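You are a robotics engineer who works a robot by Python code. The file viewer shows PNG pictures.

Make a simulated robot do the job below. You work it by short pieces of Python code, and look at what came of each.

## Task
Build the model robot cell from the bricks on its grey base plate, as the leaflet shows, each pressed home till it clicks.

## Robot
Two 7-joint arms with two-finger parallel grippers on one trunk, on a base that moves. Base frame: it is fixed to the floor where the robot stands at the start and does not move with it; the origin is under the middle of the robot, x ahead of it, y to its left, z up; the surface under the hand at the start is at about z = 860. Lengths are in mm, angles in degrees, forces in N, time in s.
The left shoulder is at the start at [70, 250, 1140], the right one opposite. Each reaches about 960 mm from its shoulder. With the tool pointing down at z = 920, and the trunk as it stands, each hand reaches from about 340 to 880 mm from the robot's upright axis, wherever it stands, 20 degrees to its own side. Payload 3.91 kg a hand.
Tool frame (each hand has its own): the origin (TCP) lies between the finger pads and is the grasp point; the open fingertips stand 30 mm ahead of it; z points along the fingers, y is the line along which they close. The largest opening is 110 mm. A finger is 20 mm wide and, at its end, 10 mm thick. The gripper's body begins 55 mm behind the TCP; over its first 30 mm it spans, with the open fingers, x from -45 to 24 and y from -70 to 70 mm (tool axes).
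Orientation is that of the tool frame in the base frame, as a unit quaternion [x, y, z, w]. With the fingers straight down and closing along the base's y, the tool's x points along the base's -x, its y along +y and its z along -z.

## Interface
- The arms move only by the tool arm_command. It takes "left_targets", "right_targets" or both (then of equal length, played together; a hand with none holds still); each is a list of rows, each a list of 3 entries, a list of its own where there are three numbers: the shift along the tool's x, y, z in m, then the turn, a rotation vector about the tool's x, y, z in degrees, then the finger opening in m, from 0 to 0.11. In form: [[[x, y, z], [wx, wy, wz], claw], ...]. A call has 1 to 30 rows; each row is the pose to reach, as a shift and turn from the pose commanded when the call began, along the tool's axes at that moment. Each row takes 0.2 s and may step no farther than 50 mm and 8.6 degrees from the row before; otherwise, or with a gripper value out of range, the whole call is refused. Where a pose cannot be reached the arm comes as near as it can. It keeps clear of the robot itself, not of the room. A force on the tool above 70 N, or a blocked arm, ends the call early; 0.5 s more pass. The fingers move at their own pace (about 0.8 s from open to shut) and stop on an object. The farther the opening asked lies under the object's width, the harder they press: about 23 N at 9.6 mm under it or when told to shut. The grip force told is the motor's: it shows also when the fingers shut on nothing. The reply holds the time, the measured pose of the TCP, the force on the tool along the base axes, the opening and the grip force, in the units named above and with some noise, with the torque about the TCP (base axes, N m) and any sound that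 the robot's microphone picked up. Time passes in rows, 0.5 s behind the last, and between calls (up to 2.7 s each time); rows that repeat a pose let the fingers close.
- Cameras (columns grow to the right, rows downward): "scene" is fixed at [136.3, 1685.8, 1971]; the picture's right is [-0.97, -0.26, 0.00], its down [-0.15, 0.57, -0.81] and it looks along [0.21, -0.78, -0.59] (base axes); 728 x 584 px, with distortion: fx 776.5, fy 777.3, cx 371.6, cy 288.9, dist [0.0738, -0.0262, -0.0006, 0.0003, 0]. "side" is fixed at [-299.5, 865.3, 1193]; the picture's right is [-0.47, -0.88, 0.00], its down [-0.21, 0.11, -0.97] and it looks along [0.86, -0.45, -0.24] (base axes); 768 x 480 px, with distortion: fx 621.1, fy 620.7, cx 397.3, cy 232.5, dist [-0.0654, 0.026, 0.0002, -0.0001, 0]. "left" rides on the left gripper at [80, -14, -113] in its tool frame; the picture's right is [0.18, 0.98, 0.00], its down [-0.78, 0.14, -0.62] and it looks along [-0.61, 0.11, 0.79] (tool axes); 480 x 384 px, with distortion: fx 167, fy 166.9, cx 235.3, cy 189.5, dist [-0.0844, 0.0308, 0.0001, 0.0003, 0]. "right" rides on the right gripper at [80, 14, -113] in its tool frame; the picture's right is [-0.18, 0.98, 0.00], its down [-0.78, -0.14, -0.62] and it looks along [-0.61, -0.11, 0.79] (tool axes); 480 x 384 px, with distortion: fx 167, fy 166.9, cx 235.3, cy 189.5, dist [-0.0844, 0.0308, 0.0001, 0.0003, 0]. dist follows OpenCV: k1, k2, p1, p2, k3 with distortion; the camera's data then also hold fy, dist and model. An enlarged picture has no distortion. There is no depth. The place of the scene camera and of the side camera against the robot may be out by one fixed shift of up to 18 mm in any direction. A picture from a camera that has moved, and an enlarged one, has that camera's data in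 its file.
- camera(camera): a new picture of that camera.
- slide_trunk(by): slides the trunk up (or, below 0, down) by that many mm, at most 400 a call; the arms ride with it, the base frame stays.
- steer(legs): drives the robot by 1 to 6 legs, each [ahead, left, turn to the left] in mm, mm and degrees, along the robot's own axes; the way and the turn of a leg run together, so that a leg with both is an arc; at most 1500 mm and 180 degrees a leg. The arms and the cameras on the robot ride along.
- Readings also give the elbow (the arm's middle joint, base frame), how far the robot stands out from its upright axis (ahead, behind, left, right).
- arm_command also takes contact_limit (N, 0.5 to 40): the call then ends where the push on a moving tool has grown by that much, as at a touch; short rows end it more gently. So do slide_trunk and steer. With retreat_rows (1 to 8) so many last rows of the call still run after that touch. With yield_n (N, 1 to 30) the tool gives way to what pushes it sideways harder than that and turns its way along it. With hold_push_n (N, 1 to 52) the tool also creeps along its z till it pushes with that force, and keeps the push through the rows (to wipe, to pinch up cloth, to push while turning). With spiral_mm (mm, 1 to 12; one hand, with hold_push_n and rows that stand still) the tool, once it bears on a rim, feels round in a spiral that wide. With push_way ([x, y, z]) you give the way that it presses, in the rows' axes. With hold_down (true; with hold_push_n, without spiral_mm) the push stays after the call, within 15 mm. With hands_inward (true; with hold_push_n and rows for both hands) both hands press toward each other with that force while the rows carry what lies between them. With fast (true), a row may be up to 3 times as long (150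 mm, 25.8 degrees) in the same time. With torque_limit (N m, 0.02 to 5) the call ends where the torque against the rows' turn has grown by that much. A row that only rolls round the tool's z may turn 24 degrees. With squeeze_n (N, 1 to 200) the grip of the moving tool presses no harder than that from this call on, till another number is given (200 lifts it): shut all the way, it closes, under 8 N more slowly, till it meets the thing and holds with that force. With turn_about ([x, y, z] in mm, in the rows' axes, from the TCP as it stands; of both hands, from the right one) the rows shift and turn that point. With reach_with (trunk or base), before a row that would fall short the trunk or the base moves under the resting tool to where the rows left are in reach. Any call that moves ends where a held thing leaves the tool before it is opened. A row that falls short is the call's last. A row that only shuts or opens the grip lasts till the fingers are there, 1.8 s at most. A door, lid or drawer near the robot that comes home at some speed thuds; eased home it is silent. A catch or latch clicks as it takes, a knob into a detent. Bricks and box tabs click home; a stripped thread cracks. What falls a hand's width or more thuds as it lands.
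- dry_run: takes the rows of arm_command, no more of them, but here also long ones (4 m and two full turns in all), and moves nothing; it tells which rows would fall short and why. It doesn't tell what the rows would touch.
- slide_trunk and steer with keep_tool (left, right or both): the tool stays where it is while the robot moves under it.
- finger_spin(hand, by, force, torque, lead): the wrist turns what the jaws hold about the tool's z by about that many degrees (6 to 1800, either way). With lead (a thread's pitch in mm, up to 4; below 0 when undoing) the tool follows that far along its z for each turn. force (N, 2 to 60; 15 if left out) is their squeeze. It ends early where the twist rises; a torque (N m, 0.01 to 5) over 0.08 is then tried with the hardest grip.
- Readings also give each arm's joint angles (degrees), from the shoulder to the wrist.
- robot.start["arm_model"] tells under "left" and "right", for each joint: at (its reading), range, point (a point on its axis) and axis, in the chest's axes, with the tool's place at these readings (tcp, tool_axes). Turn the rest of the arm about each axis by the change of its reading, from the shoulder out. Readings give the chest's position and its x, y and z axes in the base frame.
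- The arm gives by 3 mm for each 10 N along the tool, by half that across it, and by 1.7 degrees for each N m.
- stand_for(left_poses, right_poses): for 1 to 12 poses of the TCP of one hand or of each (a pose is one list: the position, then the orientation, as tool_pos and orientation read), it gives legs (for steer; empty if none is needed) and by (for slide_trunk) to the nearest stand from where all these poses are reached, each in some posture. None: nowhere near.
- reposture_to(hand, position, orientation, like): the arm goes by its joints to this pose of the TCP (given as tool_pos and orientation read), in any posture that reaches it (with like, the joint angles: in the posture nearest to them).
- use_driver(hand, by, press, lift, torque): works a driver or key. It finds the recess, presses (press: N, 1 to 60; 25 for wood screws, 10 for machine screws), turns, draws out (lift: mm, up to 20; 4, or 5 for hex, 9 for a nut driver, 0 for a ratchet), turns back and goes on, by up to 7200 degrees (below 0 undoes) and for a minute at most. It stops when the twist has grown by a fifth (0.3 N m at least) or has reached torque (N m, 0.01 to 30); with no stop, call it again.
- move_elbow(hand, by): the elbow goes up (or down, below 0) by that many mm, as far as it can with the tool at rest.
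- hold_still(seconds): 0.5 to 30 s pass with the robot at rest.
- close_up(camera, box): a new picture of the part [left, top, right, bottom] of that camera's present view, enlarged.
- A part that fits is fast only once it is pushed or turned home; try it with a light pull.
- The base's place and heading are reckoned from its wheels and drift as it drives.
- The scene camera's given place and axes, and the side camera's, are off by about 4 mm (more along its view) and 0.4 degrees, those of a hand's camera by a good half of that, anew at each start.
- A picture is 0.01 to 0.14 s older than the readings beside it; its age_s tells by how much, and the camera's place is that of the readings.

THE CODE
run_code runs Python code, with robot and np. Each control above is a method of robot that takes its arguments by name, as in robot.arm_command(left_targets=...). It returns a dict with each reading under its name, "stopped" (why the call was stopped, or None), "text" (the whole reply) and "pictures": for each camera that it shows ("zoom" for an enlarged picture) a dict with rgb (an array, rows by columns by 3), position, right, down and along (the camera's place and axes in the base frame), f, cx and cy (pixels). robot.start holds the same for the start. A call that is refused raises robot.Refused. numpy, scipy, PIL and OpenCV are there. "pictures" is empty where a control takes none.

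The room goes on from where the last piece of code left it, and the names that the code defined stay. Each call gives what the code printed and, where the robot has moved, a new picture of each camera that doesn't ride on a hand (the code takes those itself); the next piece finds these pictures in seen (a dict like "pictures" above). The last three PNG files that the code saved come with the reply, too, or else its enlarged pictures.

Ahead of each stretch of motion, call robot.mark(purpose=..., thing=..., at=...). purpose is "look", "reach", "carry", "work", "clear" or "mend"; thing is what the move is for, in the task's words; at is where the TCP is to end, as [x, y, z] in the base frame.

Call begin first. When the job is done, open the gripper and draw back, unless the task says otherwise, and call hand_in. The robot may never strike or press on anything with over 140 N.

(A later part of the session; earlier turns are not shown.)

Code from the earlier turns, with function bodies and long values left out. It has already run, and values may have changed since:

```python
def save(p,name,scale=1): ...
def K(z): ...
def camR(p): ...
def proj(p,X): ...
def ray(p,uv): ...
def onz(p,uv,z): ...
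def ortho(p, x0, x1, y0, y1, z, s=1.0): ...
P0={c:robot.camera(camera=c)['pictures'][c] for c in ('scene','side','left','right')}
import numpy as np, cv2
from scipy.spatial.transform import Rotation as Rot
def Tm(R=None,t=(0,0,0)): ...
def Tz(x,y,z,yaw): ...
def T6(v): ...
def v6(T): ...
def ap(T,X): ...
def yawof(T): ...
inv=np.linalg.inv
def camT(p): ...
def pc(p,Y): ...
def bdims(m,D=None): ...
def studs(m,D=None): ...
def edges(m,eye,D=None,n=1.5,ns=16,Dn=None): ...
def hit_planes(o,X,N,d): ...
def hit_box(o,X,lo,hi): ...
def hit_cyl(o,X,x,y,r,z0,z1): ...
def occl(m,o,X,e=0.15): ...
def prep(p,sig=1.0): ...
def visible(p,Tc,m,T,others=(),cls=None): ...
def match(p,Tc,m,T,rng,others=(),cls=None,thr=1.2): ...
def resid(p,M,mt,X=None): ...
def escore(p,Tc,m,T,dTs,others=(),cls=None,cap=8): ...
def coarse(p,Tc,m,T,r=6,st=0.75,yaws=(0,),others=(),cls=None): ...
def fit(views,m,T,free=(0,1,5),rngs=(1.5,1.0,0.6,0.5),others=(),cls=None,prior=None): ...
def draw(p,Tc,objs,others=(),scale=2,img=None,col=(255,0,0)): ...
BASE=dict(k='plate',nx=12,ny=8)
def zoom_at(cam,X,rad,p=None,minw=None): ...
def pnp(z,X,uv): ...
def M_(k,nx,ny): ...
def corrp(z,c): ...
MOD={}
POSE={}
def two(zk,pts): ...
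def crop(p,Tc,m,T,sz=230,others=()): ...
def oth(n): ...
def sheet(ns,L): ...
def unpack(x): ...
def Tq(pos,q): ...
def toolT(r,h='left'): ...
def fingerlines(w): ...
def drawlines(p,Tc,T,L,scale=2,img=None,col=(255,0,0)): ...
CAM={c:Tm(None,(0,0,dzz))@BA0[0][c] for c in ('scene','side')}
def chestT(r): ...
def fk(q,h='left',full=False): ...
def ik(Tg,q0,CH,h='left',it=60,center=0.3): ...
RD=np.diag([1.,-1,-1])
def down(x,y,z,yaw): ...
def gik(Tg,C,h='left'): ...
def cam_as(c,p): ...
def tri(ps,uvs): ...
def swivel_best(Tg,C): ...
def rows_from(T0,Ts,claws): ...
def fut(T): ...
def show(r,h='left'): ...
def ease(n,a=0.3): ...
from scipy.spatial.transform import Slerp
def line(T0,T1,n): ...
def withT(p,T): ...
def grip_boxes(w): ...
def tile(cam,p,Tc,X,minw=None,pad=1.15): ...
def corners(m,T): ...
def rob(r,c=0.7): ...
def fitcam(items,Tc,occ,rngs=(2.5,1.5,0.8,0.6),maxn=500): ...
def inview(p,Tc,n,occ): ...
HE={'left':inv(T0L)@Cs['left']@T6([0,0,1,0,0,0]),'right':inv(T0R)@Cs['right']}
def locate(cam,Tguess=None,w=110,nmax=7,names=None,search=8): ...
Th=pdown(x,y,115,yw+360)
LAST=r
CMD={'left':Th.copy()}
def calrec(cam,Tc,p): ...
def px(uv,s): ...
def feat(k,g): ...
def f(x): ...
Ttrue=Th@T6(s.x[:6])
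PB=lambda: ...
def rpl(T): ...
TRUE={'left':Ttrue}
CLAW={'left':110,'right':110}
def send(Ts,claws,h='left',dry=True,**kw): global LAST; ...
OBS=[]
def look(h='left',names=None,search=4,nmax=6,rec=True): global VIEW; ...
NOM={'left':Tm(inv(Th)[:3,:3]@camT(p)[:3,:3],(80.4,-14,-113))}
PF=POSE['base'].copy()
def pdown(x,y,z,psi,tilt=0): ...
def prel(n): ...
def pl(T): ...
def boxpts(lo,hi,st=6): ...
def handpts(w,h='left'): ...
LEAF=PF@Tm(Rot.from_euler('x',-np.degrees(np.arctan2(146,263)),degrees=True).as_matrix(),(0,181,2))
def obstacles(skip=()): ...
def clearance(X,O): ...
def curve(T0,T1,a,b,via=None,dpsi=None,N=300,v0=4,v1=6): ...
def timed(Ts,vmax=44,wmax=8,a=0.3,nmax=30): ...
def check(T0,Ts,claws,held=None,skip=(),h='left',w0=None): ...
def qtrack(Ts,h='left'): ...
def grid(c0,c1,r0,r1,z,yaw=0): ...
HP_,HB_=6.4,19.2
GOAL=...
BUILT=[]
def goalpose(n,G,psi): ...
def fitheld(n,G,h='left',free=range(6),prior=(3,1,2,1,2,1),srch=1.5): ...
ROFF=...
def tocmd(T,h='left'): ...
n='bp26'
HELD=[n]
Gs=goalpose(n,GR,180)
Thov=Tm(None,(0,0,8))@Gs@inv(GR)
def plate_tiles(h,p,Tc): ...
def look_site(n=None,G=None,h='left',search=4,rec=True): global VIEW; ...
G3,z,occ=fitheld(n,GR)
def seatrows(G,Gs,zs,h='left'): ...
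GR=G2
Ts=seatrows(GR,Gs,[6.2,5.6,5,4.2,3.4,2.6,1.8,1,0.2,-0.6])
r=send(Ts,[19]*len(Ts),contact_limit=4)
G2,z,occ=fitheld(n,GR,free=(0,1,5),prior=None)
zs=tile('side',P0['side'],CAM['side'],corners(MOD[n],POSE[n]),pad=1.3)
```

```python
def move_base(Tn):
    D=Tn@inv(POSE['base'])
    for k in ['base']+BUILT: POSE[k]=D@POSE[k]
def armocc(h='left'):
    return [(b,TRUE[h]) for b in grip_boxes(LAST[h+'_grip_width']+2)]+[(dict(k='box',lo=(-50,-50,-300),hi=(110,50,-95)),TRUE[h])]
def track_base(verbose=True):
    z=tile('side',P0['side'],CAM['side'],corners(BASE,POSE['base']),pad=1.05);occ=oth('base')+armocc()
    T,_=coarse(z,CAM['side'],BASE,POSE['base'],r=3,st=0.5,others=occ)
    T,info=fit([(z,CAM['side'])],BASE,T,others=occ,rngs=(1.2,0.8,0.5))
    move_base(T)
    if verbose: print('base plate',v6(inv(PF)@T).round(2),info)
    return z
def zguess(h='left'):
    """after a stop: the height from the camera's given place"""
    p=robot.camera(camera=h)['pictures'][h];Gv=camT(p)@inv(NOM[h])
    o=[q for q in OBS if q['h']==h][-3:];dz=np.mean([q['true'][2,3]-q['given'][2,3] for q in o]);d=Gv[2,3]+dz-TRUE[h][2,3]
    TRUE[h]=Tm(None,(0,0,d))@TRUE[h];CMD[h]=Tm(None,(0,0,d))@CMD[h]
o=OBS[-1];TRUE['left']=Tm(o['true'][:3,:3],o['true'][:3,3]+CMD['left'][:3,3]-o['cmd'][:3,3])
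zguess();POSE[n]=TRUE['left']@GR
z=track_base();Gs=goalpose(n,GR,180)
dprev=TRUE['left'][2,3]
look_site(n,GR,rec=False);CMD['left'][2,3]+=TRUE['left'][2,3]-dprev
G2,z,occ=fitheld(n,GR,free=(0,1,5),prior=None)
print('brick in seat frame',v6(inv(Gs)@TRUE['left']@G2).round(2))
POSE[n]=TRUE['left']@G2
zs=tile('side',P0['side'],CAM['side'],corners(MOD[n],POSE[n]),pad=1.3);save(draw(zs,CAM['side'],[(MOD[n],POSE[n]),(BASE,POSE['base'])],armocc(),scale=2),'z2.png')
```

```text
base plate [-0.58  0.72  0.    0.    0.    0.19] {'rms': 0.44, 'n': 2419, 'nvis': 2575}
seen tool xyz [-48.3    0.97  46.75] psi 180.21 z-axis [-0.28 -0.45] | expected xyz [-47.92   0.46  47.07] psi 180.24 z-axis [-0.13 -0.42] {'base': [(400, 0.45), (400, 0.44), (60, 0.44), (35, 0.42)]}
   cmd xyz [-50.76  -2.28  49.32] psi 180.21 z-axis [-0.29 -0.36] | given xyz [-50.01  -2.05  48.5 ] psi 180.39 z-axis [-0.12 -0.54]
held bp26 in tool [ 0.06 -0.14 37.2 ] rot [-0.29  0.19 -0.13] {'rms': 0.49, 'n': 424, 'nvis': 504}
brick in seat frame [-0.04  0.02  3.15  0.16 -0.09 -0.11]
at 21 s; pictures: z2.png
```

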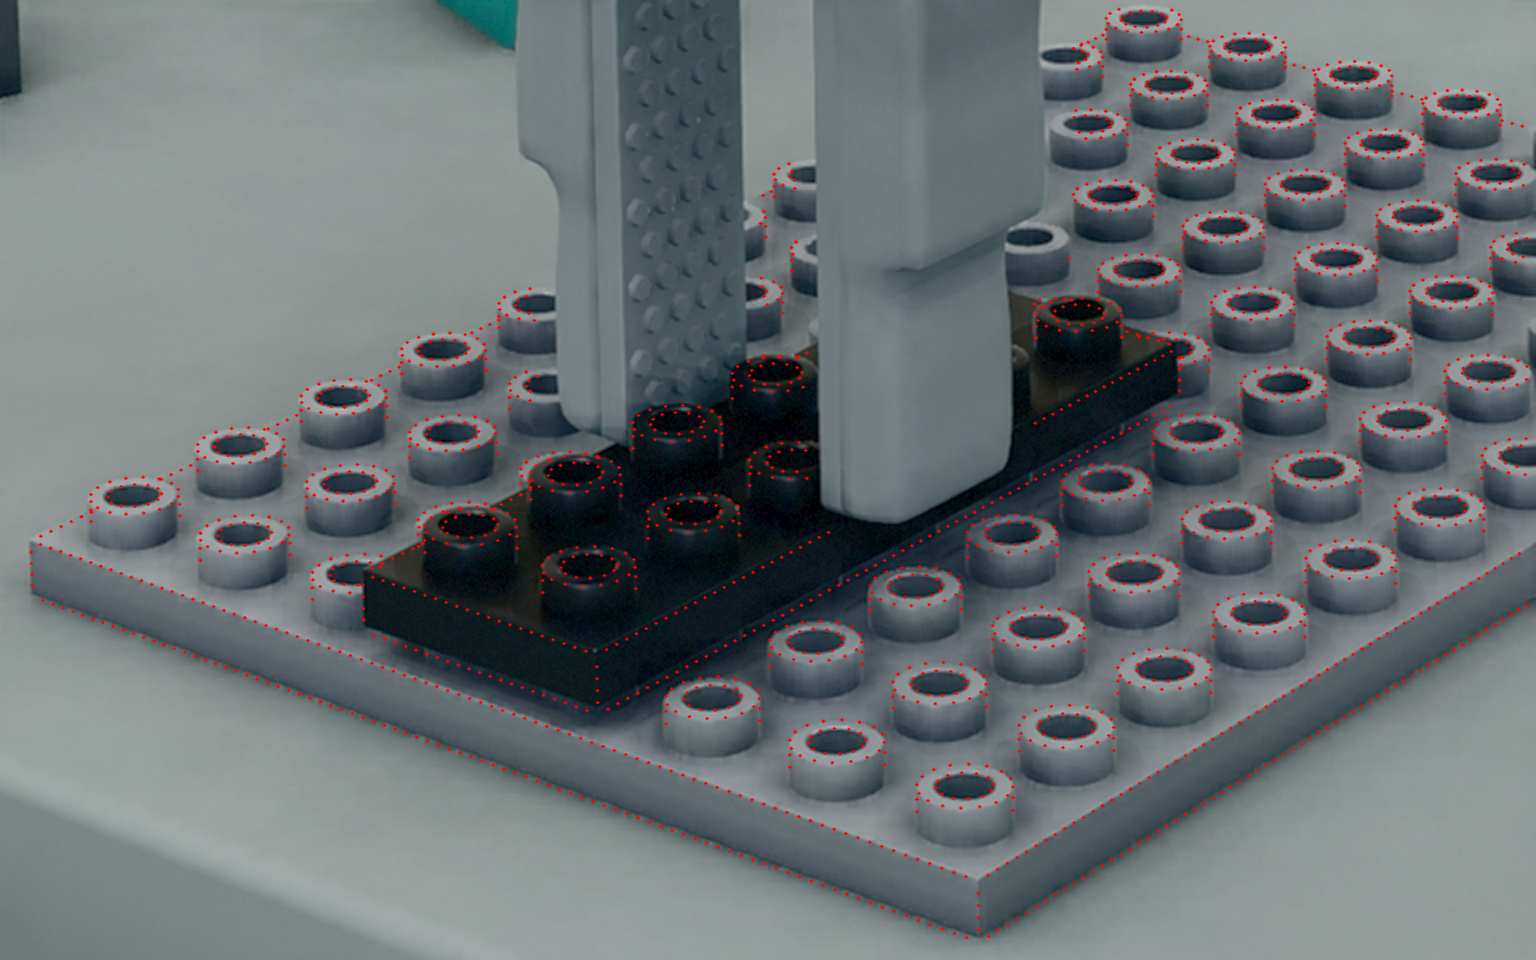

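```python
r=send([CMD['left']]*6,[19]*6,dry=False,hold_push_n=28);print(r['text'])
def after(n,G,h='left',pic='z2.png'):
    zguess(h);POSE[n]=TRUE[h]@G
    track_base();Gs=goalpose(n,G,yawof(inv(PF)@TRUE[h]));dprev=TRUE[h][2,3]
    look_site(n,G,h,rec=False);CMD[h][2,3]+=TRUE[h][2,3]-dprev
    G2,z,occ=fitheld(n,G,h,free=(0,1,2,5),prior=(3,2,3,9,9,2))
    print('brick in seat frame (hand cam)',v6(inv(Gs)@TRUE[h]@G2).round(2))
    POSE[n]=TRUE[h]@G2
    zs=tile('side',P0['side'],CAM['side'],corners(MOD[n],Gs),pad=1.3)
    T,info=fit([(zs,CAM['side'])],MOD[n],Tm(None,(0,0,POSE[n][2,3]-Gs[2,3]))@Gs,free=(2,3,4),others=oth(n)+armocc(h),rngs=(1.5,1,0.6))
    print('brick in seat frame (side cam)',v6(inv(Gs)@T).round(2),info)
    save(draw(zs,CAM['side'],[(MOD[n],Gs)],oth(n)+armocc(h),scale=1.6),pic)
    return Gs,G2
Gs,G2=after(n,GR)
```

```text
t 21.9 stopped None | plate xyz [-49.63  -1.11  47.3 ] psi 180.31 zaxis [-0.0078 -0.0026 -1.    ] | F [-4.2, 1.7, 27.2] M [0.04, 0.12, 0.01] w 25.2 13.7 | q [89.0, 74.5, -105.4, 113.5, 82.9, -75.5, -44.8] elbow [-290. -268.  340.] chest [45.0, 17.5, 1199.0]
    left_mean force : [-2.57, 2.21, 21.0]
    right_mean force : [0.13, -0.01, -0.04]
    left joints allow a turn about the tool's z of : [120.0, -210.0]
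t: 21.9
left_tool_pos: [352.5, 576.6, 905.1]
left_orientation: [0.533, 0.846, 0.001, -0.004]
left_ft_force: [-4.2, 1.7, 27.2]
left_mean force: [-2.57, 2.21, 21.0]
left_ft_torque: [0.04, 0.12, 0.01]
left_grip_width: 25.2
left_grasp_force: 13.7
left_joint angles: [89.0, 74.5, -105.4, 113.5, 82.9, -75.5, -44.8]
left_elbow: [8.8, 679.8, 1197.6]
right_tool_pos: [658.9, -156.7, 1206.5]
right_orientation: [-0.15, 0.989, -0.001, 0.0]
right_ft_force: [-0.2, 0.3, -0.4]
right_mean force: [0.13, -0.01, -0.04]
right_ft_torque: [-0.02, -0.01, -0.03]
right_grip_width: 110.3
right_grasp_force: 0.1
right_joint angles: [109.8, 63.9, -84.7, 104.4, -75.3, 110.1, -133.4]
right_elbow: [486.7, -458.1, 1266.9]
left joints allow a turn about the tool's z of: [120.0, -210.0]
trunk travel left (down, up): [-635.0, 305.0]
robot x, y, heading: [38.4, 18.6, 20.4]
stands out: [573.0, 290.0, 705.0, 677.0]
chest position: [45.0, 17.5, 1199.0]
chest axes: [[0.9374, 0.3483, -0.0008], [-0.3483, 0.9374, 0.0011], [0.0011, -0.0007, 1.0]]
base plate [-0.32  0.69  0.    0.    0.    0.21] {'rms': 0.44, 'n': 2448, 'nvis': 2582}
seen tool xyz [-47.95   0.73  45.76] psi 180.25 z-axis [-0.32 -0.04] | expected xyz [-48.3    0.97  46.68] psi 180.21 z-axis [-0.28 -0.45] {'base': [(400, 0.47), (400, 0.42), (54, 0.43), (34, 0.4)]}
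   cmd xyz [-50.76  -2.28  48.94] psi 180.21 z-axis [-0.29 -0.36] | given xyz [-50.82  -4.47  48.12] psi 180.37 z-axis [-0.19 -0.07]
held bp26 in tool [-3.000e-02 -1.400e-01  3.708e+01] rot [-0.29  0.19 -0.25] {'rms': 0.5, 'n': 420, 'nvis': 496}
brick in seat frame (hand cam) [-0.2  -0.05  2.28 -0.25 -0.13 -0.21]
brick in seat frame (side cam) [-0.    0.    3.02  0.21 -0.01 -0.  ] {'rms': 0.64, 'n': 366, 'nvis': 403}
at 22 s; pictures: scene, side, z2.png
```

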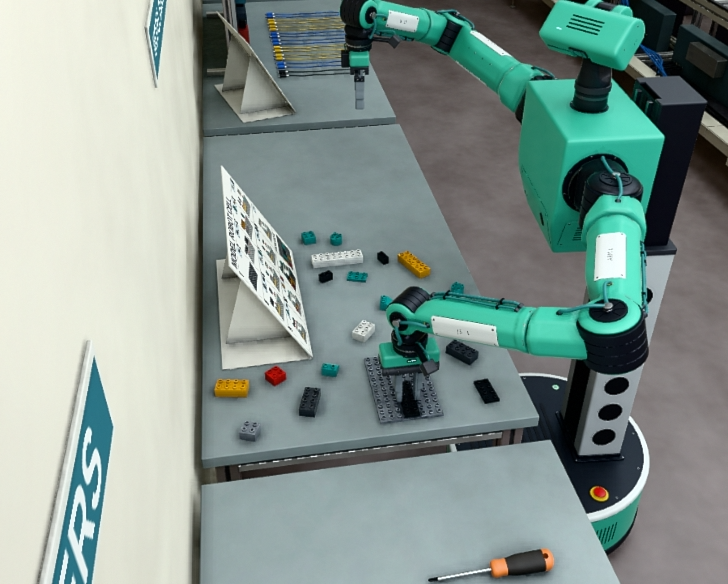

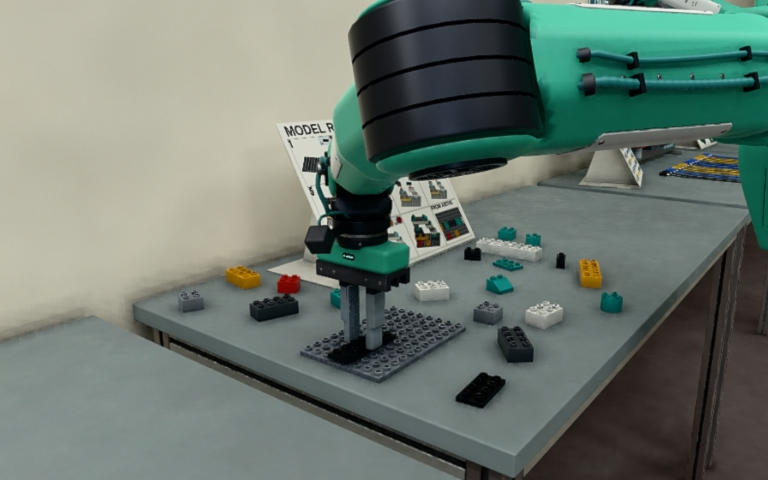

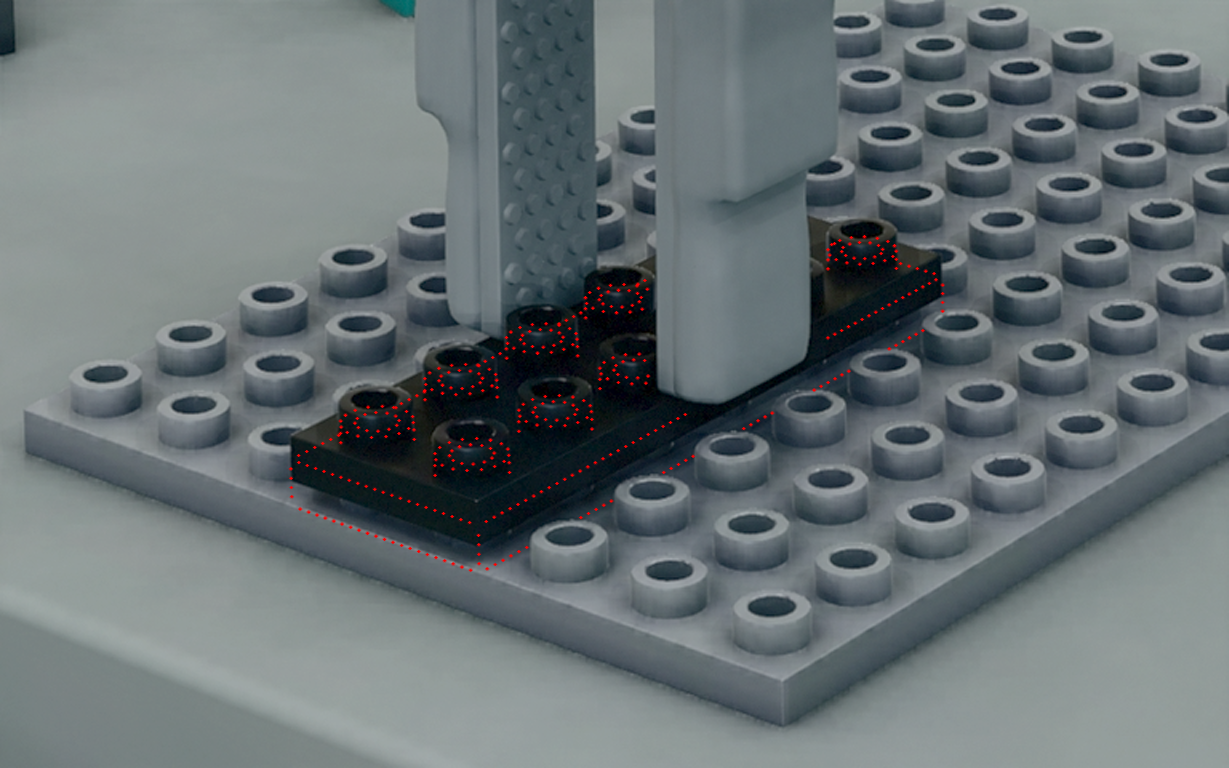

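```python
r=send([CMD['left']]*7,[19]*7,dry=False,hold_push_n=48);print([l for l in r['text'].split('\n') if 'left_' not in l and 'right_' not in l])
Gs,G2=after(n,GR)
```

```text
t 23.6 stopped None | plate xyz [-50.12  -3.18  43.3 ] psi 180.2 zaxis [-0.0083  0.0018 -1.    ] | F [-9.0, 5.8, 47.0] M [0.03, 0.2, -0.03] w 25.2 13.4 | q [88.4, 74.2, -105.3, 113.0, 82.6, -75.0, -44.9] elbow [-288. -268.  334.] chest [43.0, 15.4, 1199.7]
    left_mean force : [-6.55, 4.68, 42.7]
    right_mean force : [-0.09, 0.05, 0.01]
    left joints allow a turn about the tool's z of : [120.0, -210.0]
    heard : click
['t: 23.6', "left joints allow a turn about the tool's z of: [120.0, -210.0]", 'trunk travel left (down, up): [-635.0, 305.0]', 'robot x, y, heading: [38.4, 18.6, 20.4]', 'stands out: [572.0, 290.0, 704.0, 677.0]', 'chest position: [43.0, 15.4, 1199.7]', 'chest axes: [[0.9374, 0.3484, 0.001], [-0.3484, 0.9374, 0.0018], [-0.0003, -0.0021, 1.0]]', 'heard: click']
base plate [-0.25  0.71 -0.    0.    0.    0.19] {'rms': 0.43, 'n': 2508, 'nvis': 2634}
seen tool xyz [-47.88   0.69  42.71] psi 180.24 z-axis [-0.39  0.08] | expected xyz [-47.95   0.73  43.33] psi 180.25 z-axis [-0.32 -0.04] {'base': [(400, 0.46), (400, 0.47), (50, 0.43), (33, 0.43)]}
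   cmd xyz [-50.76  -2.28  45.59] psi 180.21 z-axis [-0.29 -0.36] | given xyz [-51.47  -2.33  44.77] psi 180.41 z-axis [-0.31 -0.  ]
held bp26 in tool [-0.33 -0.12 37.19] rot [-0.29  0.19 -0.14] {'rms': 0.53, 'n': 434, 'nvis': 496}
brick in seat frame (hand cam) [-0.45 -0.08 -0.89 -0.37 -0.2  -0.1 ]
brick in seat frame (side cam) [ 0.    0.    0.07  0.14  0.15 -0.  ] {'rms': 0.64, 'n': 343, 'nvis': 381}
at 24 s; pictures: scene, side, z2.png
```

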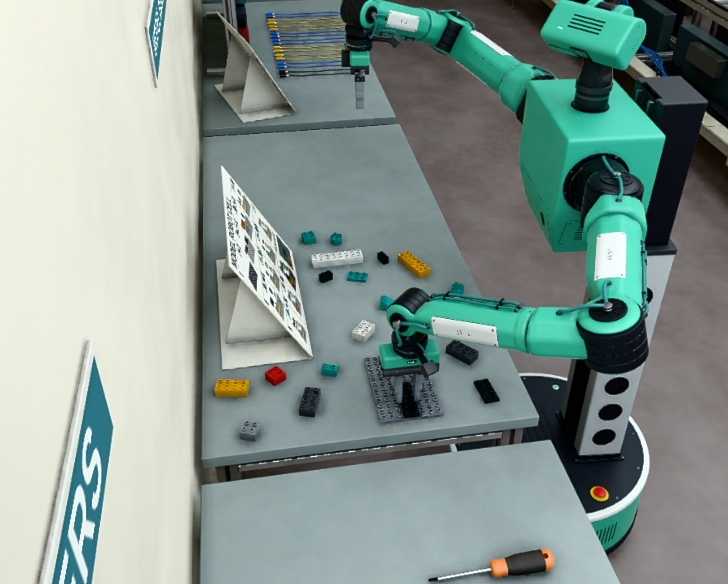

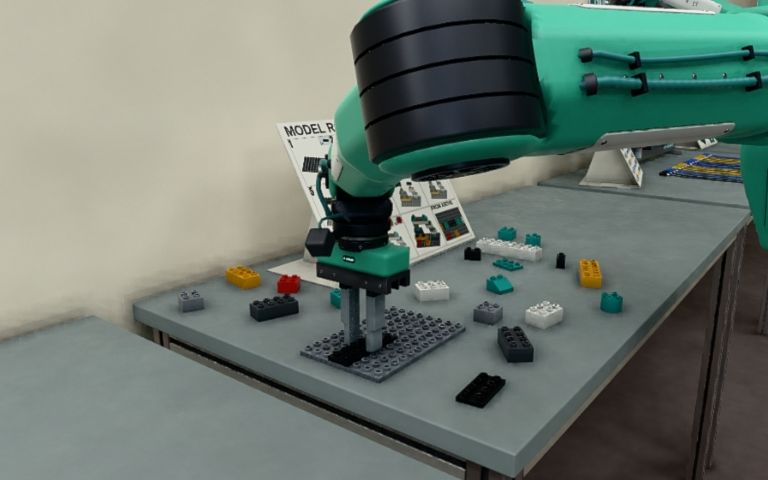

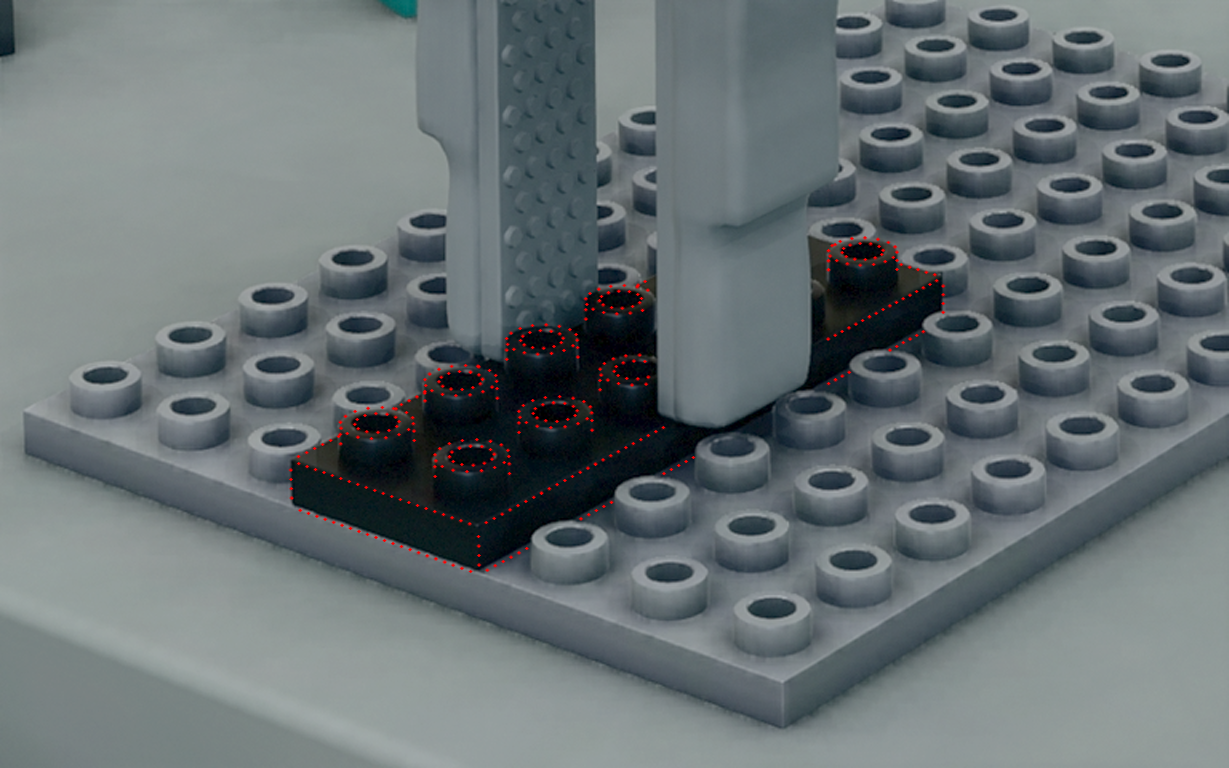

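```python
def release(n,Gs,w=42,up=22,h='left',way=None):
    global HELD
    POSE[n]=Gs.copy();HELD=[]
    if n not in BUILT: BUILT.append(n)
    way=np.array([0,0,1.]) if way is None else way
    Ts=[Tm(None,way*u)@CMD[h] for u in [0,0.1*up,0.45*up,0.85*up,up]]
    robot.mark(purpose='clear',thing=NAME[n],at=(TRUE[h][:3,3]+way*up).round().tolist())
    r=send(Ts,[w]*5,h,dry=False)
    off=TRUE[h][:3,3]-CMD[h][:3,3];o=[q for q in OBS if q['h']==h][-1];off=o['true'][:3,3]-o['cmd'][:3,3]
    zguess(h);track_base();look_site(None,None,h,rec=False)
    CMD[h][2,3]=TRUE[h][2,3]-off[2]
    print('offset now',(PF[:3,:3].T@(TRUE[h][:3,3]-CMD[h][:3,3])).round(2),'at hover',(PF[:3,:3].T@off).round(2))
NAME={'bp26':'black 2x6 plate','darkB':'dark 2x4 brick','darkA':'second dark 2x4 brick','yel26':'yellow 2x6 brick','roundB':'teal round brick','roundA':'second teal round brick','b12A':'black 1x2 brick','b12B':'black 1x2 brick','whiteA':'second white 2x3 brick','whiteB':'white 2x3 brick','greyB':'grey 2x2 brick','greyA':'second grey 2x2 brick','tealp':'teal 2x3 plate','white28':'white 2x8 brick','bp24':'black 2x4 plate','slopeA':'teal slope brick (right)','slopeB':'teal slope brick (left)','red':'red 2x2 brick','yel22':'yellow 2x2 brick'}
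release(n,Gs)
# plan the next reach
def offset_at(T,h='left'):
    o=[q for q in OBS if q['h']==h];X=np.array([q['cmd'][:3,3] for q in o]);D=np.array([q['true'][:3,3]-q['cmd'][:3,3] for q in o]);A=np.radians([yawof(q['cmd']) for q in o])
    def kf(X1,A1,X2,A2):
        d2=(((X1[:,None]-X2[None])/[1,1,1.0])**2).sum(2);return 25+1.5*np.exp(-d2/(2*350**2))+0.3*np.cos(A1[:,None]-A2[None])
    Km=kf(X,A,X,A)+0.2*np.eye(len(X));return (kf(T[None,:3,3],np.radians([yawof(T)]),X,A)@np.linalg.solve(Km,D))[0]
def cmdpath(Ts,h='left'):
    d0=TRUE[h][:3,3]-CMD[h][:3,3];d1=offset_at(Ts[-1],h);n_=len(Ts)
    R0=CMD[h][:3,:3].T@TRUE[h][:3,:3];sl=Slerp([0,1],Rot.from_matrix([R0,ROFF[h]]))
    u=np.clip((np.arange(1,n_+1)/n_-0.15)/0.6,0,1)
    return [Tm(T[:3,:3]@sl(a).as_matrix().T,T[:3,3]-d0*(1-a)-d1*a) for T,a in zip(Ts,u)]
def grasp_pose(n,psi,tipz,dx=0,tilt=0):
    x,y,yw=prel(n);k=MOD[n];st=90 if(k['nx']==k['ny'] and k['k']!='slope') else 180
    ps=yw+st*round((psi-yw)/st);T=pdown(x,y,tipz,ps,tilt)@Tm(None,(0,0,-30))
    return Tm(None,POSE[n][:3,0]*dx)@T
def plan(Tg,a,b,w=None,held=None,h='left',via=None,dpsi=None,vmax=44):
    Ts=timed(curve(TRUE[h],Tg,a,b,via=None if via is None else [ap(PF,v) for v in via],dpsi=dpsi),vmax=vmax);w0=CLAW[h]
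    cl=[w0]*len(Ts) if w is None else [w if abs(w-w0)<12 or i>=3 else w0+(w-w0)*(i+1)/4 for i in range(len(Ts))]
    print(len(Ts),'rows to',pl(Tg));check(TRUE[h],Ts,cl,held,skip=[held[0]] if held else (),h=h)
    Cs_=cmdpath(Ts,h);qtrack(Cs_,h)
    print(robot.dry_run(**{h+'_targets':rows_from(CMD[h],Cs_,cl)})['text'])
    return Ts,Cs_,cl
def go(pln,purpose,n,at=None,h='left'):
    Ts,Cs_,cl=pln
    robot.mark(purpose=purpose,thing=NAME[n],at=(Ts[-1] if at is None else at)[:3,3].round().tolist())
    r=send(Cs_,cl,h,dry=False);TRUE[h]=Ts[-1].copy();return r
n='darkB';Tg=grasp_pose(n,220,19.2+1.2);pln=plan(Tg,25,45,w=42)
```

```text
t 26.9 stopped None | plate xyz [-50.99  -3.05  45.1 ] psi 180.15 zaxis [-0.0035 -0.0094 -0.9999] | F [0.3, -0.5, 0.2] M [0.03, 0.02, -0.03] w 42.0 0.1 | q [87.8, 74.6, -104.1, 113.7, 82.8, -75.9, -44.9] elbow [-289. -270.  333.] chest [48.0, 19.6, 1199.8]
    left joints allow a turn about the tool's z of : [120.0, -210.0]
base plate [-0.86  1.62 -0.    0.    0.    0.07] {'rms': 0.42, 'n': 2456, 'nvis': 2587}
seen tool xyz [-47.91   0.6   43.74] psi 180.14 z-axis [-0.28 -0.5 ] | expected xyz [-47.88   0.69  44.48] psi 180.24 z-axis [-0.39  0.08] {'base': [(400, 0.43), (400, 0.43), (35, 0.41), (41, 0.44)], 'bp26': [(400, 0.49)]}
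   cmd xyz [-50.76  -2.28  46.74] psi 180.21 z-axis [-0.29 -0.36] | given xyz [-50.33  -3.66  45.92] psi 180.34 z-axis [-0.1  -0.57]
offset now [ 2.85  2.88 -2.26] at hover [ 2.84  2.74 -2.26]
8 rows to xyz [  74.74 -147.61   50.4 ] psi 219.79 z-axis [0. 0.]
clear: 5 bp26, 17 bp26, 27 bp26, 38 bp26, 35 darkB, 35 darkB, 12 darkB, 5 darkB
ik: worst err 0.0, least margin 2 at row 6, end q [  81.   72. -102.  141.   72.  -79.   26.]
every row is in reach
at 27 s; pictures: scene, side, 240_zoom.png, 241_zoom.png, 242_zoom.png
```

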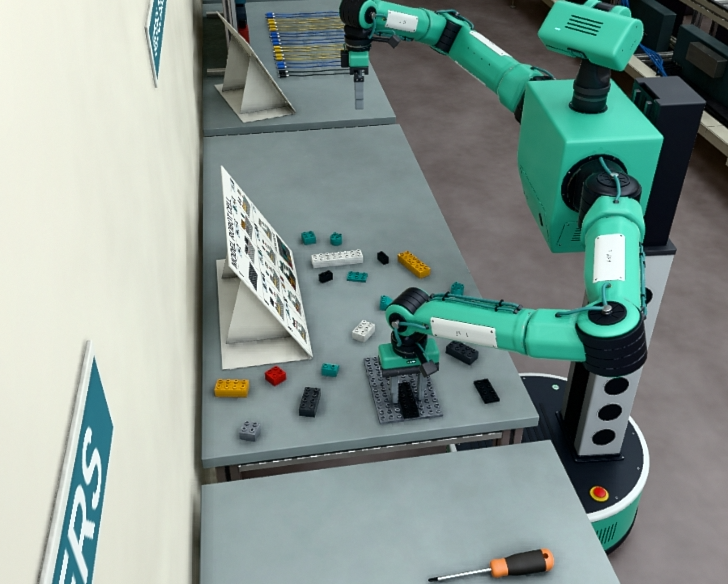

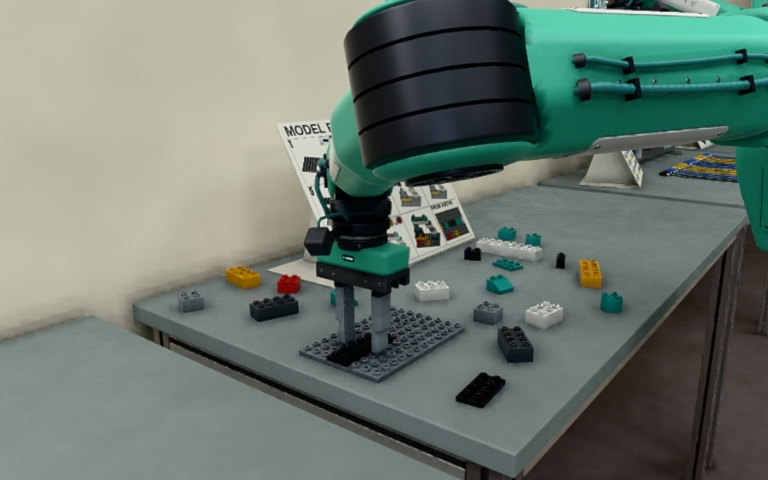

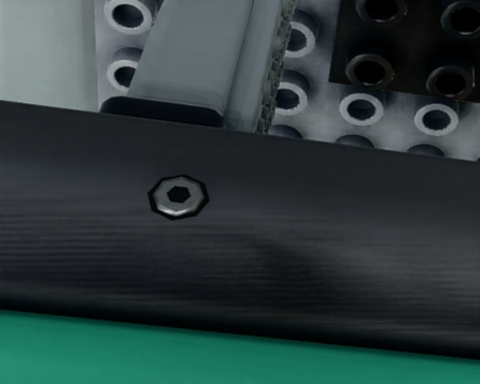

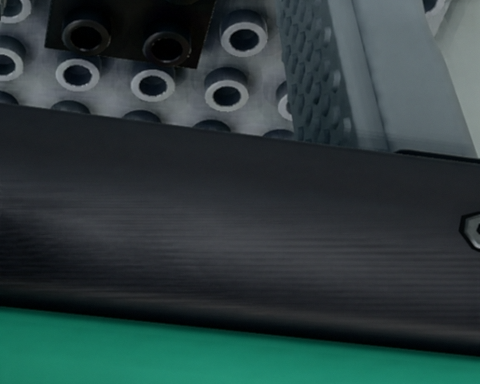

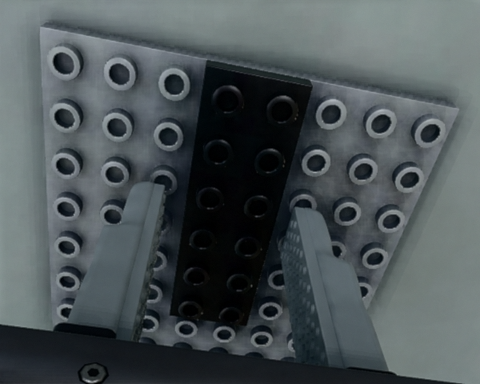

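```python
pln=plan(Tg,42,48,w=42);go(pln,'reach',n)
def look_pick(n,h='left',extra=4):
    global VIEW
    p=robot.camera(camera=h)['pictures'][h];Tc=TRUE[h]@HE[h];w=LAST[h+'_grip_width'];occ=[(b,TRUE[h]) for b in grip_boxes(w+1.6)]
    names=[k for k in MOD if k!=n and k not in BUILT[:-3] and inview(p,Tc,k,occ)>(0.3 if k=='base' else 0.85)]
    names=[n]+sorted(names,key=lambda k:np.linalg.norm(POSE[k][:3,3]-Tc[:3,3]))[:extra]
    items=[(tile(h,p,Tc,corners(MOD[k],POSE[k]),pad=1.3),k) for k in names]
    best=(-1,None)
    for dz in(-2,-1,0,1,2):
        g=np.arange(-4,4.1,0.5);sh=[np.array([a,b,dz]) for a in g for b in g];sc=0
        for z,k in items:
            try: sc=sc+np.nan_to_num(escore(z,Tc,MOD[k],POSE[k],[Tm(None,d)@POSE[k] for d in sh],oth(k)+occ))
            except cv2.error: pass
        if sc.max()>best[0]: best=(sc.max(),sh[int(sc.argmax())])
    Tc=Tm(None,-best[1])@Tc
    for rngs in((1.2,0.8),(0.6,0.5)):
        occ=[(b,Tc@inv(HE[h])) for b in grip_boxes(w+1.6)];Tc,info=fitcam(items,Tc,occ,rngs=rngs,maxn=300)
    T=Tc@inv(HE[h]);print('seen tool',pl(T),'| expected',pl(TRUE[h]),info)
    Gv=camT(p)@inv(NOM[h]);print('   cmd',pl(CMD[h]),'| given',pl(Gv))
    TRUE[h]=T;VIEW=(Tc,p,items)
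    OBS.append(dict(h=h,cmd=CMD[h].copy(),true=T.copy(),given=Gv,r={k:v for k,v in LAST.items() if k!='pictures'}))
    G,z,occ=fitheld(n,inv(T)@POSE[n],h,free=(0,1,5),prior=None,srch=1.0);POSE[n]=T@G
    save(draw(z,Tc,[(MOD[n],POSE[n])],occ,scale=1.5),'z1.png')
look_pick(n)
```

```text
9 rows to xyz [  74.74 -147.61   50.4 ] psi 219.79 z-axis [0. 0.]
clear: 4 bp26, 21 bp26, 38 bp26, 42 bp26, 49 darkB, 42 darkB, 37 darkB, 10 darkB, 5 darkB
ik: worst err 0.0, least margin 2 at row 6, end q [  81.   72. -102.  141.   72.  -80.   26.]
every row is in reach
t 29.2 stopped None | plate xyz [  71.72 -151.84   52.8 ] psi 219.68 zaxis [ 7.0e-04 -5.6e-03 -1.0e+00] | F [0.3, 0.1, -0.2] M [0.03, 0.01, -0.03] w 42.0 0.0 | q [84.5, 71.1, -105.6, 141.6, 72.6, -78.7, 26.9] elbow [-277. -255.  326.] chest [46.5, 19.6, 1199.4]
    left joints allow a turn about the tool's z of : [200.0, -140.0]
seen tool xyz [  73.5  -148.16   50.3 ] psi 219.57 z-axis [ 0.13 -0.17] | expected xyz [  74.74 -147.61   50.4 ] psi 219.79 z-axis [-0. -0.] {'darkB': [(300, 0.5)], 'base': [(300, 0.49)], 'bp26': [(300, 0.47)], 'greyA': [(130, 0.61)]}
   cmd xyz [  71.38 -149.68   52.31] psi 219.88 z-axis [-0.03 -0.12] | given xyz [  71.47 -150.91   52.89] psi 219.57 z-axis [ 0.21 -0.2 ]
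held darkB in tool [-1.26 -0.1  50.3 ] rot [-0.22  0.01  0.37] {'rms': 0.52, 'n': 420, 'nvis': 432}
at 29 s; pictures: scene, side, z1.png
```

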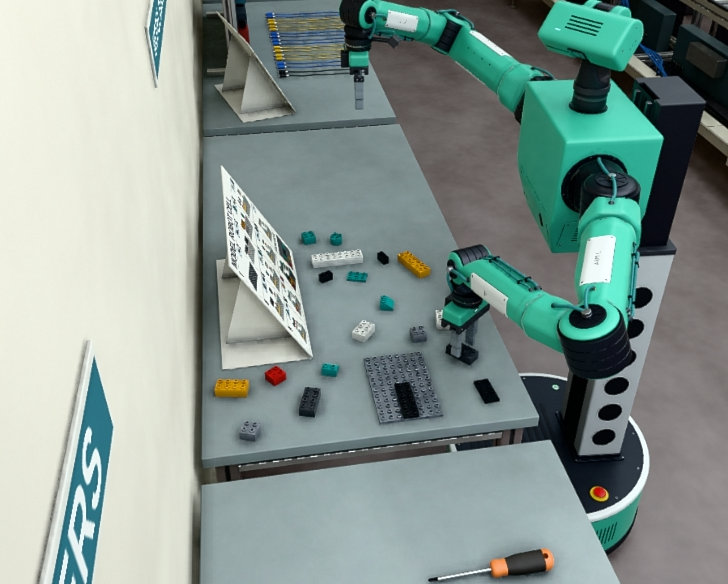

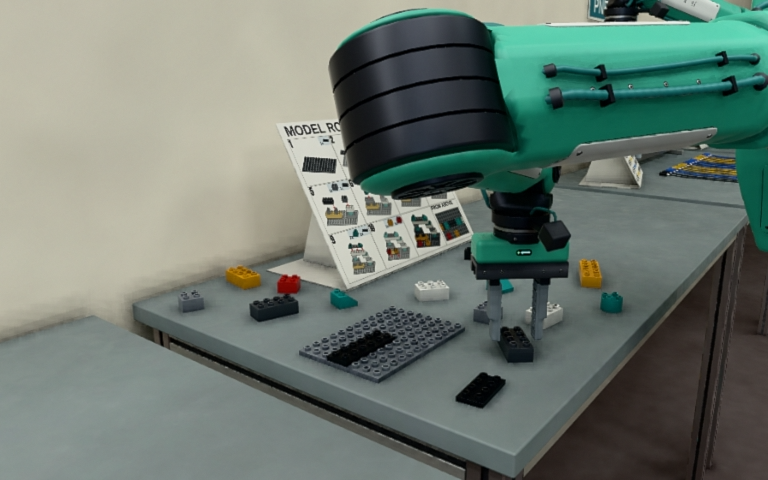

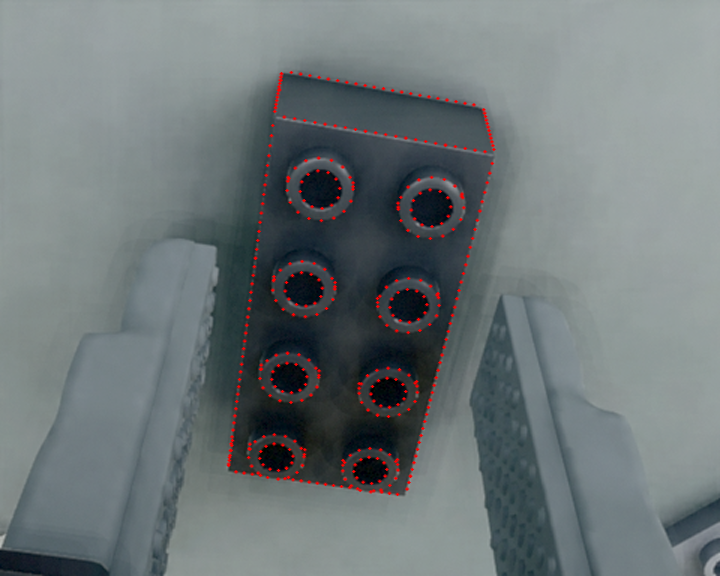

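```python
def close(n,Tg,w,h='left',**kw):
    global HELD,VIEW
    e=(yawof(Tg)-yawof(TRUE[h])+180)%360-180;Rz=Rot.from_euler('z',e if abs(e)>0.6 else 0,degrees=True).as_matrix()
    C=Tm(Rz@CMD[h][:3,:3],CMD[h][:3,3]+Tg[:3,3]-TRUE[h][:3,3]);w0=CLAW[h]
    r=send([C]*4,[(w0+max(w,22))/2,w,w,w],h,dry=False,**kw)
    # the grip as the hand camera sees it, the brick still flat on the table
    Tc,p,items=VIEW;names=[k for z,k in items if k!=n]
    p=robot.camera(camera=h)['pictures'][h];Tc=TRUE[h]@HE[h];occ=[(b,TRUE[h]) for b in grip_boxes(r[h+'_grip_width']+1.6)]
    items=[(tile(h,p,Tc,corners(MOD[k],POSE[k]),pad=1.3),k) for k in names+[n]]
    Tc,info=fitcam(items,Tc,occ,rngs=(1.5,0.8,0.5),maxn=300);TRUE[h]=Tc@inv(HE[h]);VIEW=(Tc,p,items);print('seen tool',pl(TRUE[h]))
    G,z,occ=fitheld(n,inv(TRUE[h])@POSE[n],h,free=(0,1,5),prior=None,srch=1.0);HELD=[n];POSE[n]=TRUE[h]@G
    return G
def hover(n,G,psi=180,up=8):
    Gs=goalpose(n,G,psi);return Gs,Tm(None,(0,0,up))@Gs@inv(G)
def at_site(n,G,h='left',psi=180):
    POSE[n]=TRUE[h]@G;track_base();Gs=goalpose(n,G,psi)
    look_site(n,G,h)
    G2,z,occ=fitheld(n,G,h,free=(0,1,5),prior=None);POSE[n]=TRUE[h]@G2
    print('brick in seat frame (hand cam)',v6(inv(Gs)@POSE[n]).round(2))
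    zs=tile('side',P0['side'],CAM['side'],corners(MOD[n],POSE[n]),pad=1.5)
    try:
        T,info=fit([(zs,CAM['side'])],MOD[n],POSE[n],free=(0,1,2),prior=(1,1,1,1,1,1),others=oth(n)+armocc(h),rngs=(1.2,0.8,0.6));print('   side cam',v6(inv(Gs)@T)[:3].round(2),info)
    except Exception as e: print('side cam:',e)
    a=draw(z,VIEW[0],[(MOD[k],POSE[k]) for k in [n,'base']+BUILT],others=occ,scale=1.5)
    b=draw(zs,CAM['side'],[(MOD[n],POSE[n])],oth(n)+armocc(h),scale=1.2);save(np.hstack([a,b[:a.shape[0]]]),'z1.png')
    return Gs,G2
Tg=grasp_pose(n,220,19.2+0.7);GR=close(n,Tg,18)
assert 23<LAST['left_grip_width']<26.5
Gs,Thov=hover(n,GR);pln=plan(Thov,45,40,held=(n,GR))
```

```text
t 30.3 stopped None | plate xyz [  73.39 -150.63   51.2 ] psi 219.57 zaxis [ 0.0016 -0.0012 -1.    ] | F [0.3, 0.1, 1.9] M [-0.04, 0.0, -0.02] w 24.7 13.9 | q [84.3, 71.0, -105.5, 141.7, 72.1, -78.5, 27.1] elbow [-275. -252.  323.] chest [46.5, 19.6, 1199.4]
    left_mean force : [-0.02, -0.1, 1.08]
    right_mean force : [-0.39, 0.27, -0.3]
    left joints allow a turn about the tool's z of : [200.0, -140.0]
seen tool xyz [  74.22 -147.91   50.44] psi 219.32 z-axis [ 0.03 -0.21]
held darkB in tool [-7.300e-01  1.000e-02  5.044e+01] rot [-0.18  0.11  0.02] {'rms': 0.43, 'n': 336, 'nvis': 350}
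8 rows to xyz [62.5   1.85 64.84] psi 180.04 z-axis [-0.11 -0.18]
clear: 7 table, 29 table, 39 base, 38 base, 40 base, 41 base, 18 base, 3 base
ik: worst err 0.0, least margin 2 at row 0, end q [  87.   62. -100.  117.   83.  -80.  -30.]
every row is in reach
at 30 s; pictures: scene, side, 258_zoom.png, 259_zoom.png, 260_zoom.png
```

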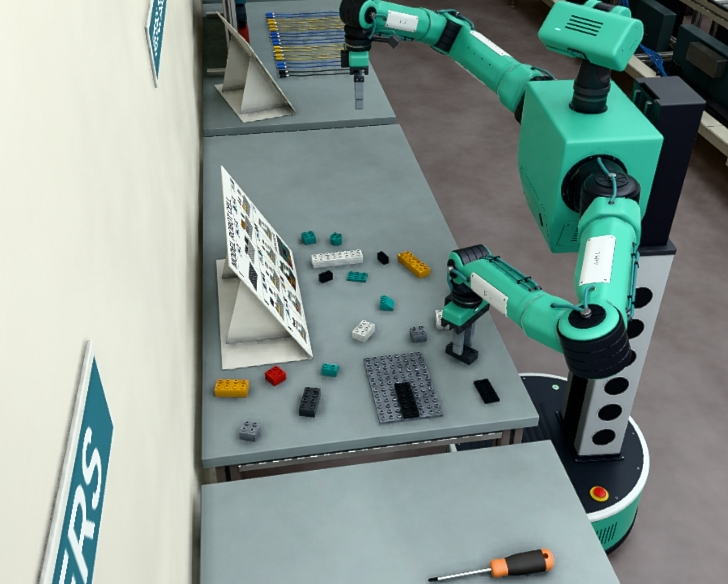

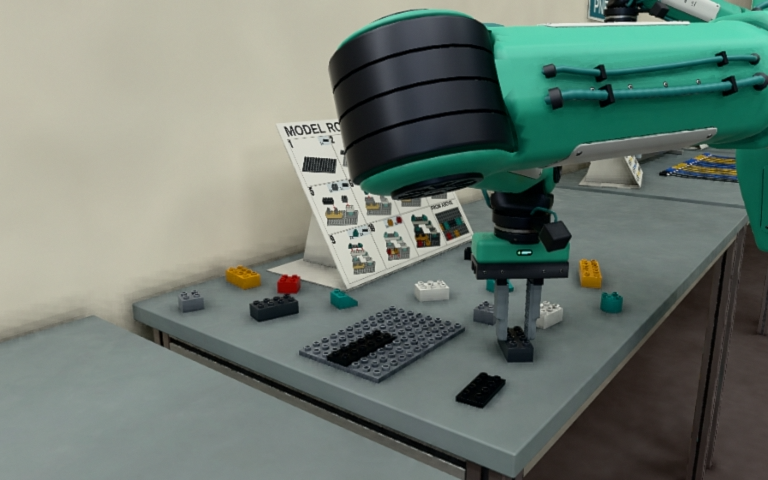

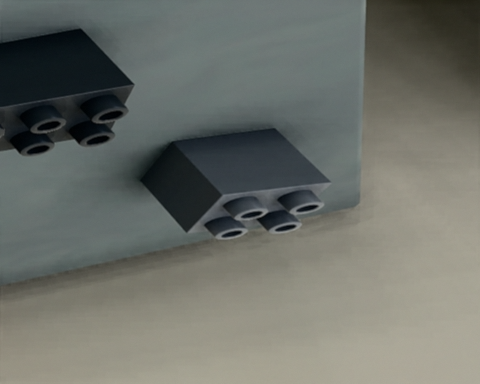

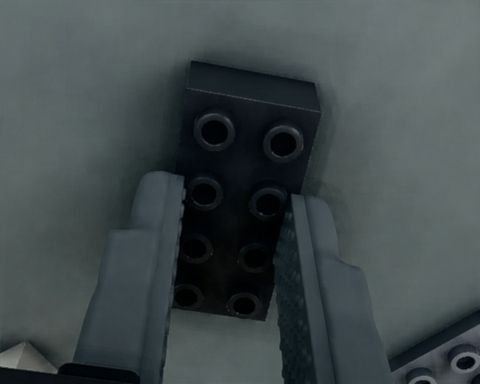

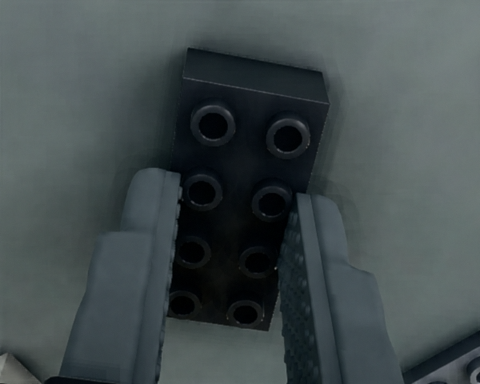

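```python
go(pln,'carry',n,Gs@inv(GR));Gs,GR=at_site(n,GR)
```

```text
t 32.4 stopped None | plate xyz [61.05 -1.79 65.6 ] psi 180.02 zaxis [-0.004  -0.0049 -1.    ] | F [0.6, -1.0, 0.0] M [0.01, 0.01, 0.02] w 24.7 14.0 | q [89.9, 62.4, -103.3, 117.7, 83.7, -78.3, -29.1] elbow [-246. -197.  334.] chest [47.8, 19.7, 1197.3]
    left joints allow a turn about the tool's z of : [140.0, -200.0]
base plate [-0.95  1.64 -0.    0.    0.    0.06] {'rms': 0.43, 'n': 2610, 'nvis': 2801}
seen tool xyz [62.08  2.03 63.  ] psi 179.97 z-axis [-0.01 -0.34] | expected xyz [62.5   1.85 64.84] psi 180.04 z-axis [-0.11 -0.18] {'base': [(400, 0.48), (400, 0.39), (400, 0.4), (400, 0.34)], 'bp26': [(379, 0.52)]}
   cmd xyz [59.45 -0.24 66.83] psi 180.13 z-axis [-0.22 -0.26] | given xyz [59.33 -0.92 65.03] psi 180.14 z-axis [ 0.02 -0.42]
held darkB in tool [-7.500e-01  1.000e-02  5.044e+01] rot [-0.18  0.11 -0.16] {'rms': 0.47, 'n': 336, 'nvis': 349}
brick in seat frame (hand cam) [ 0.23 -0.02  6.16  0.16  0.1  -0.25]
   side cam [-1.42 -1.47  5.63] {'rms': 0.58, 'n': 267, 'nvis': 293}
at 32 s; pictures: scene, side, z1.png
```

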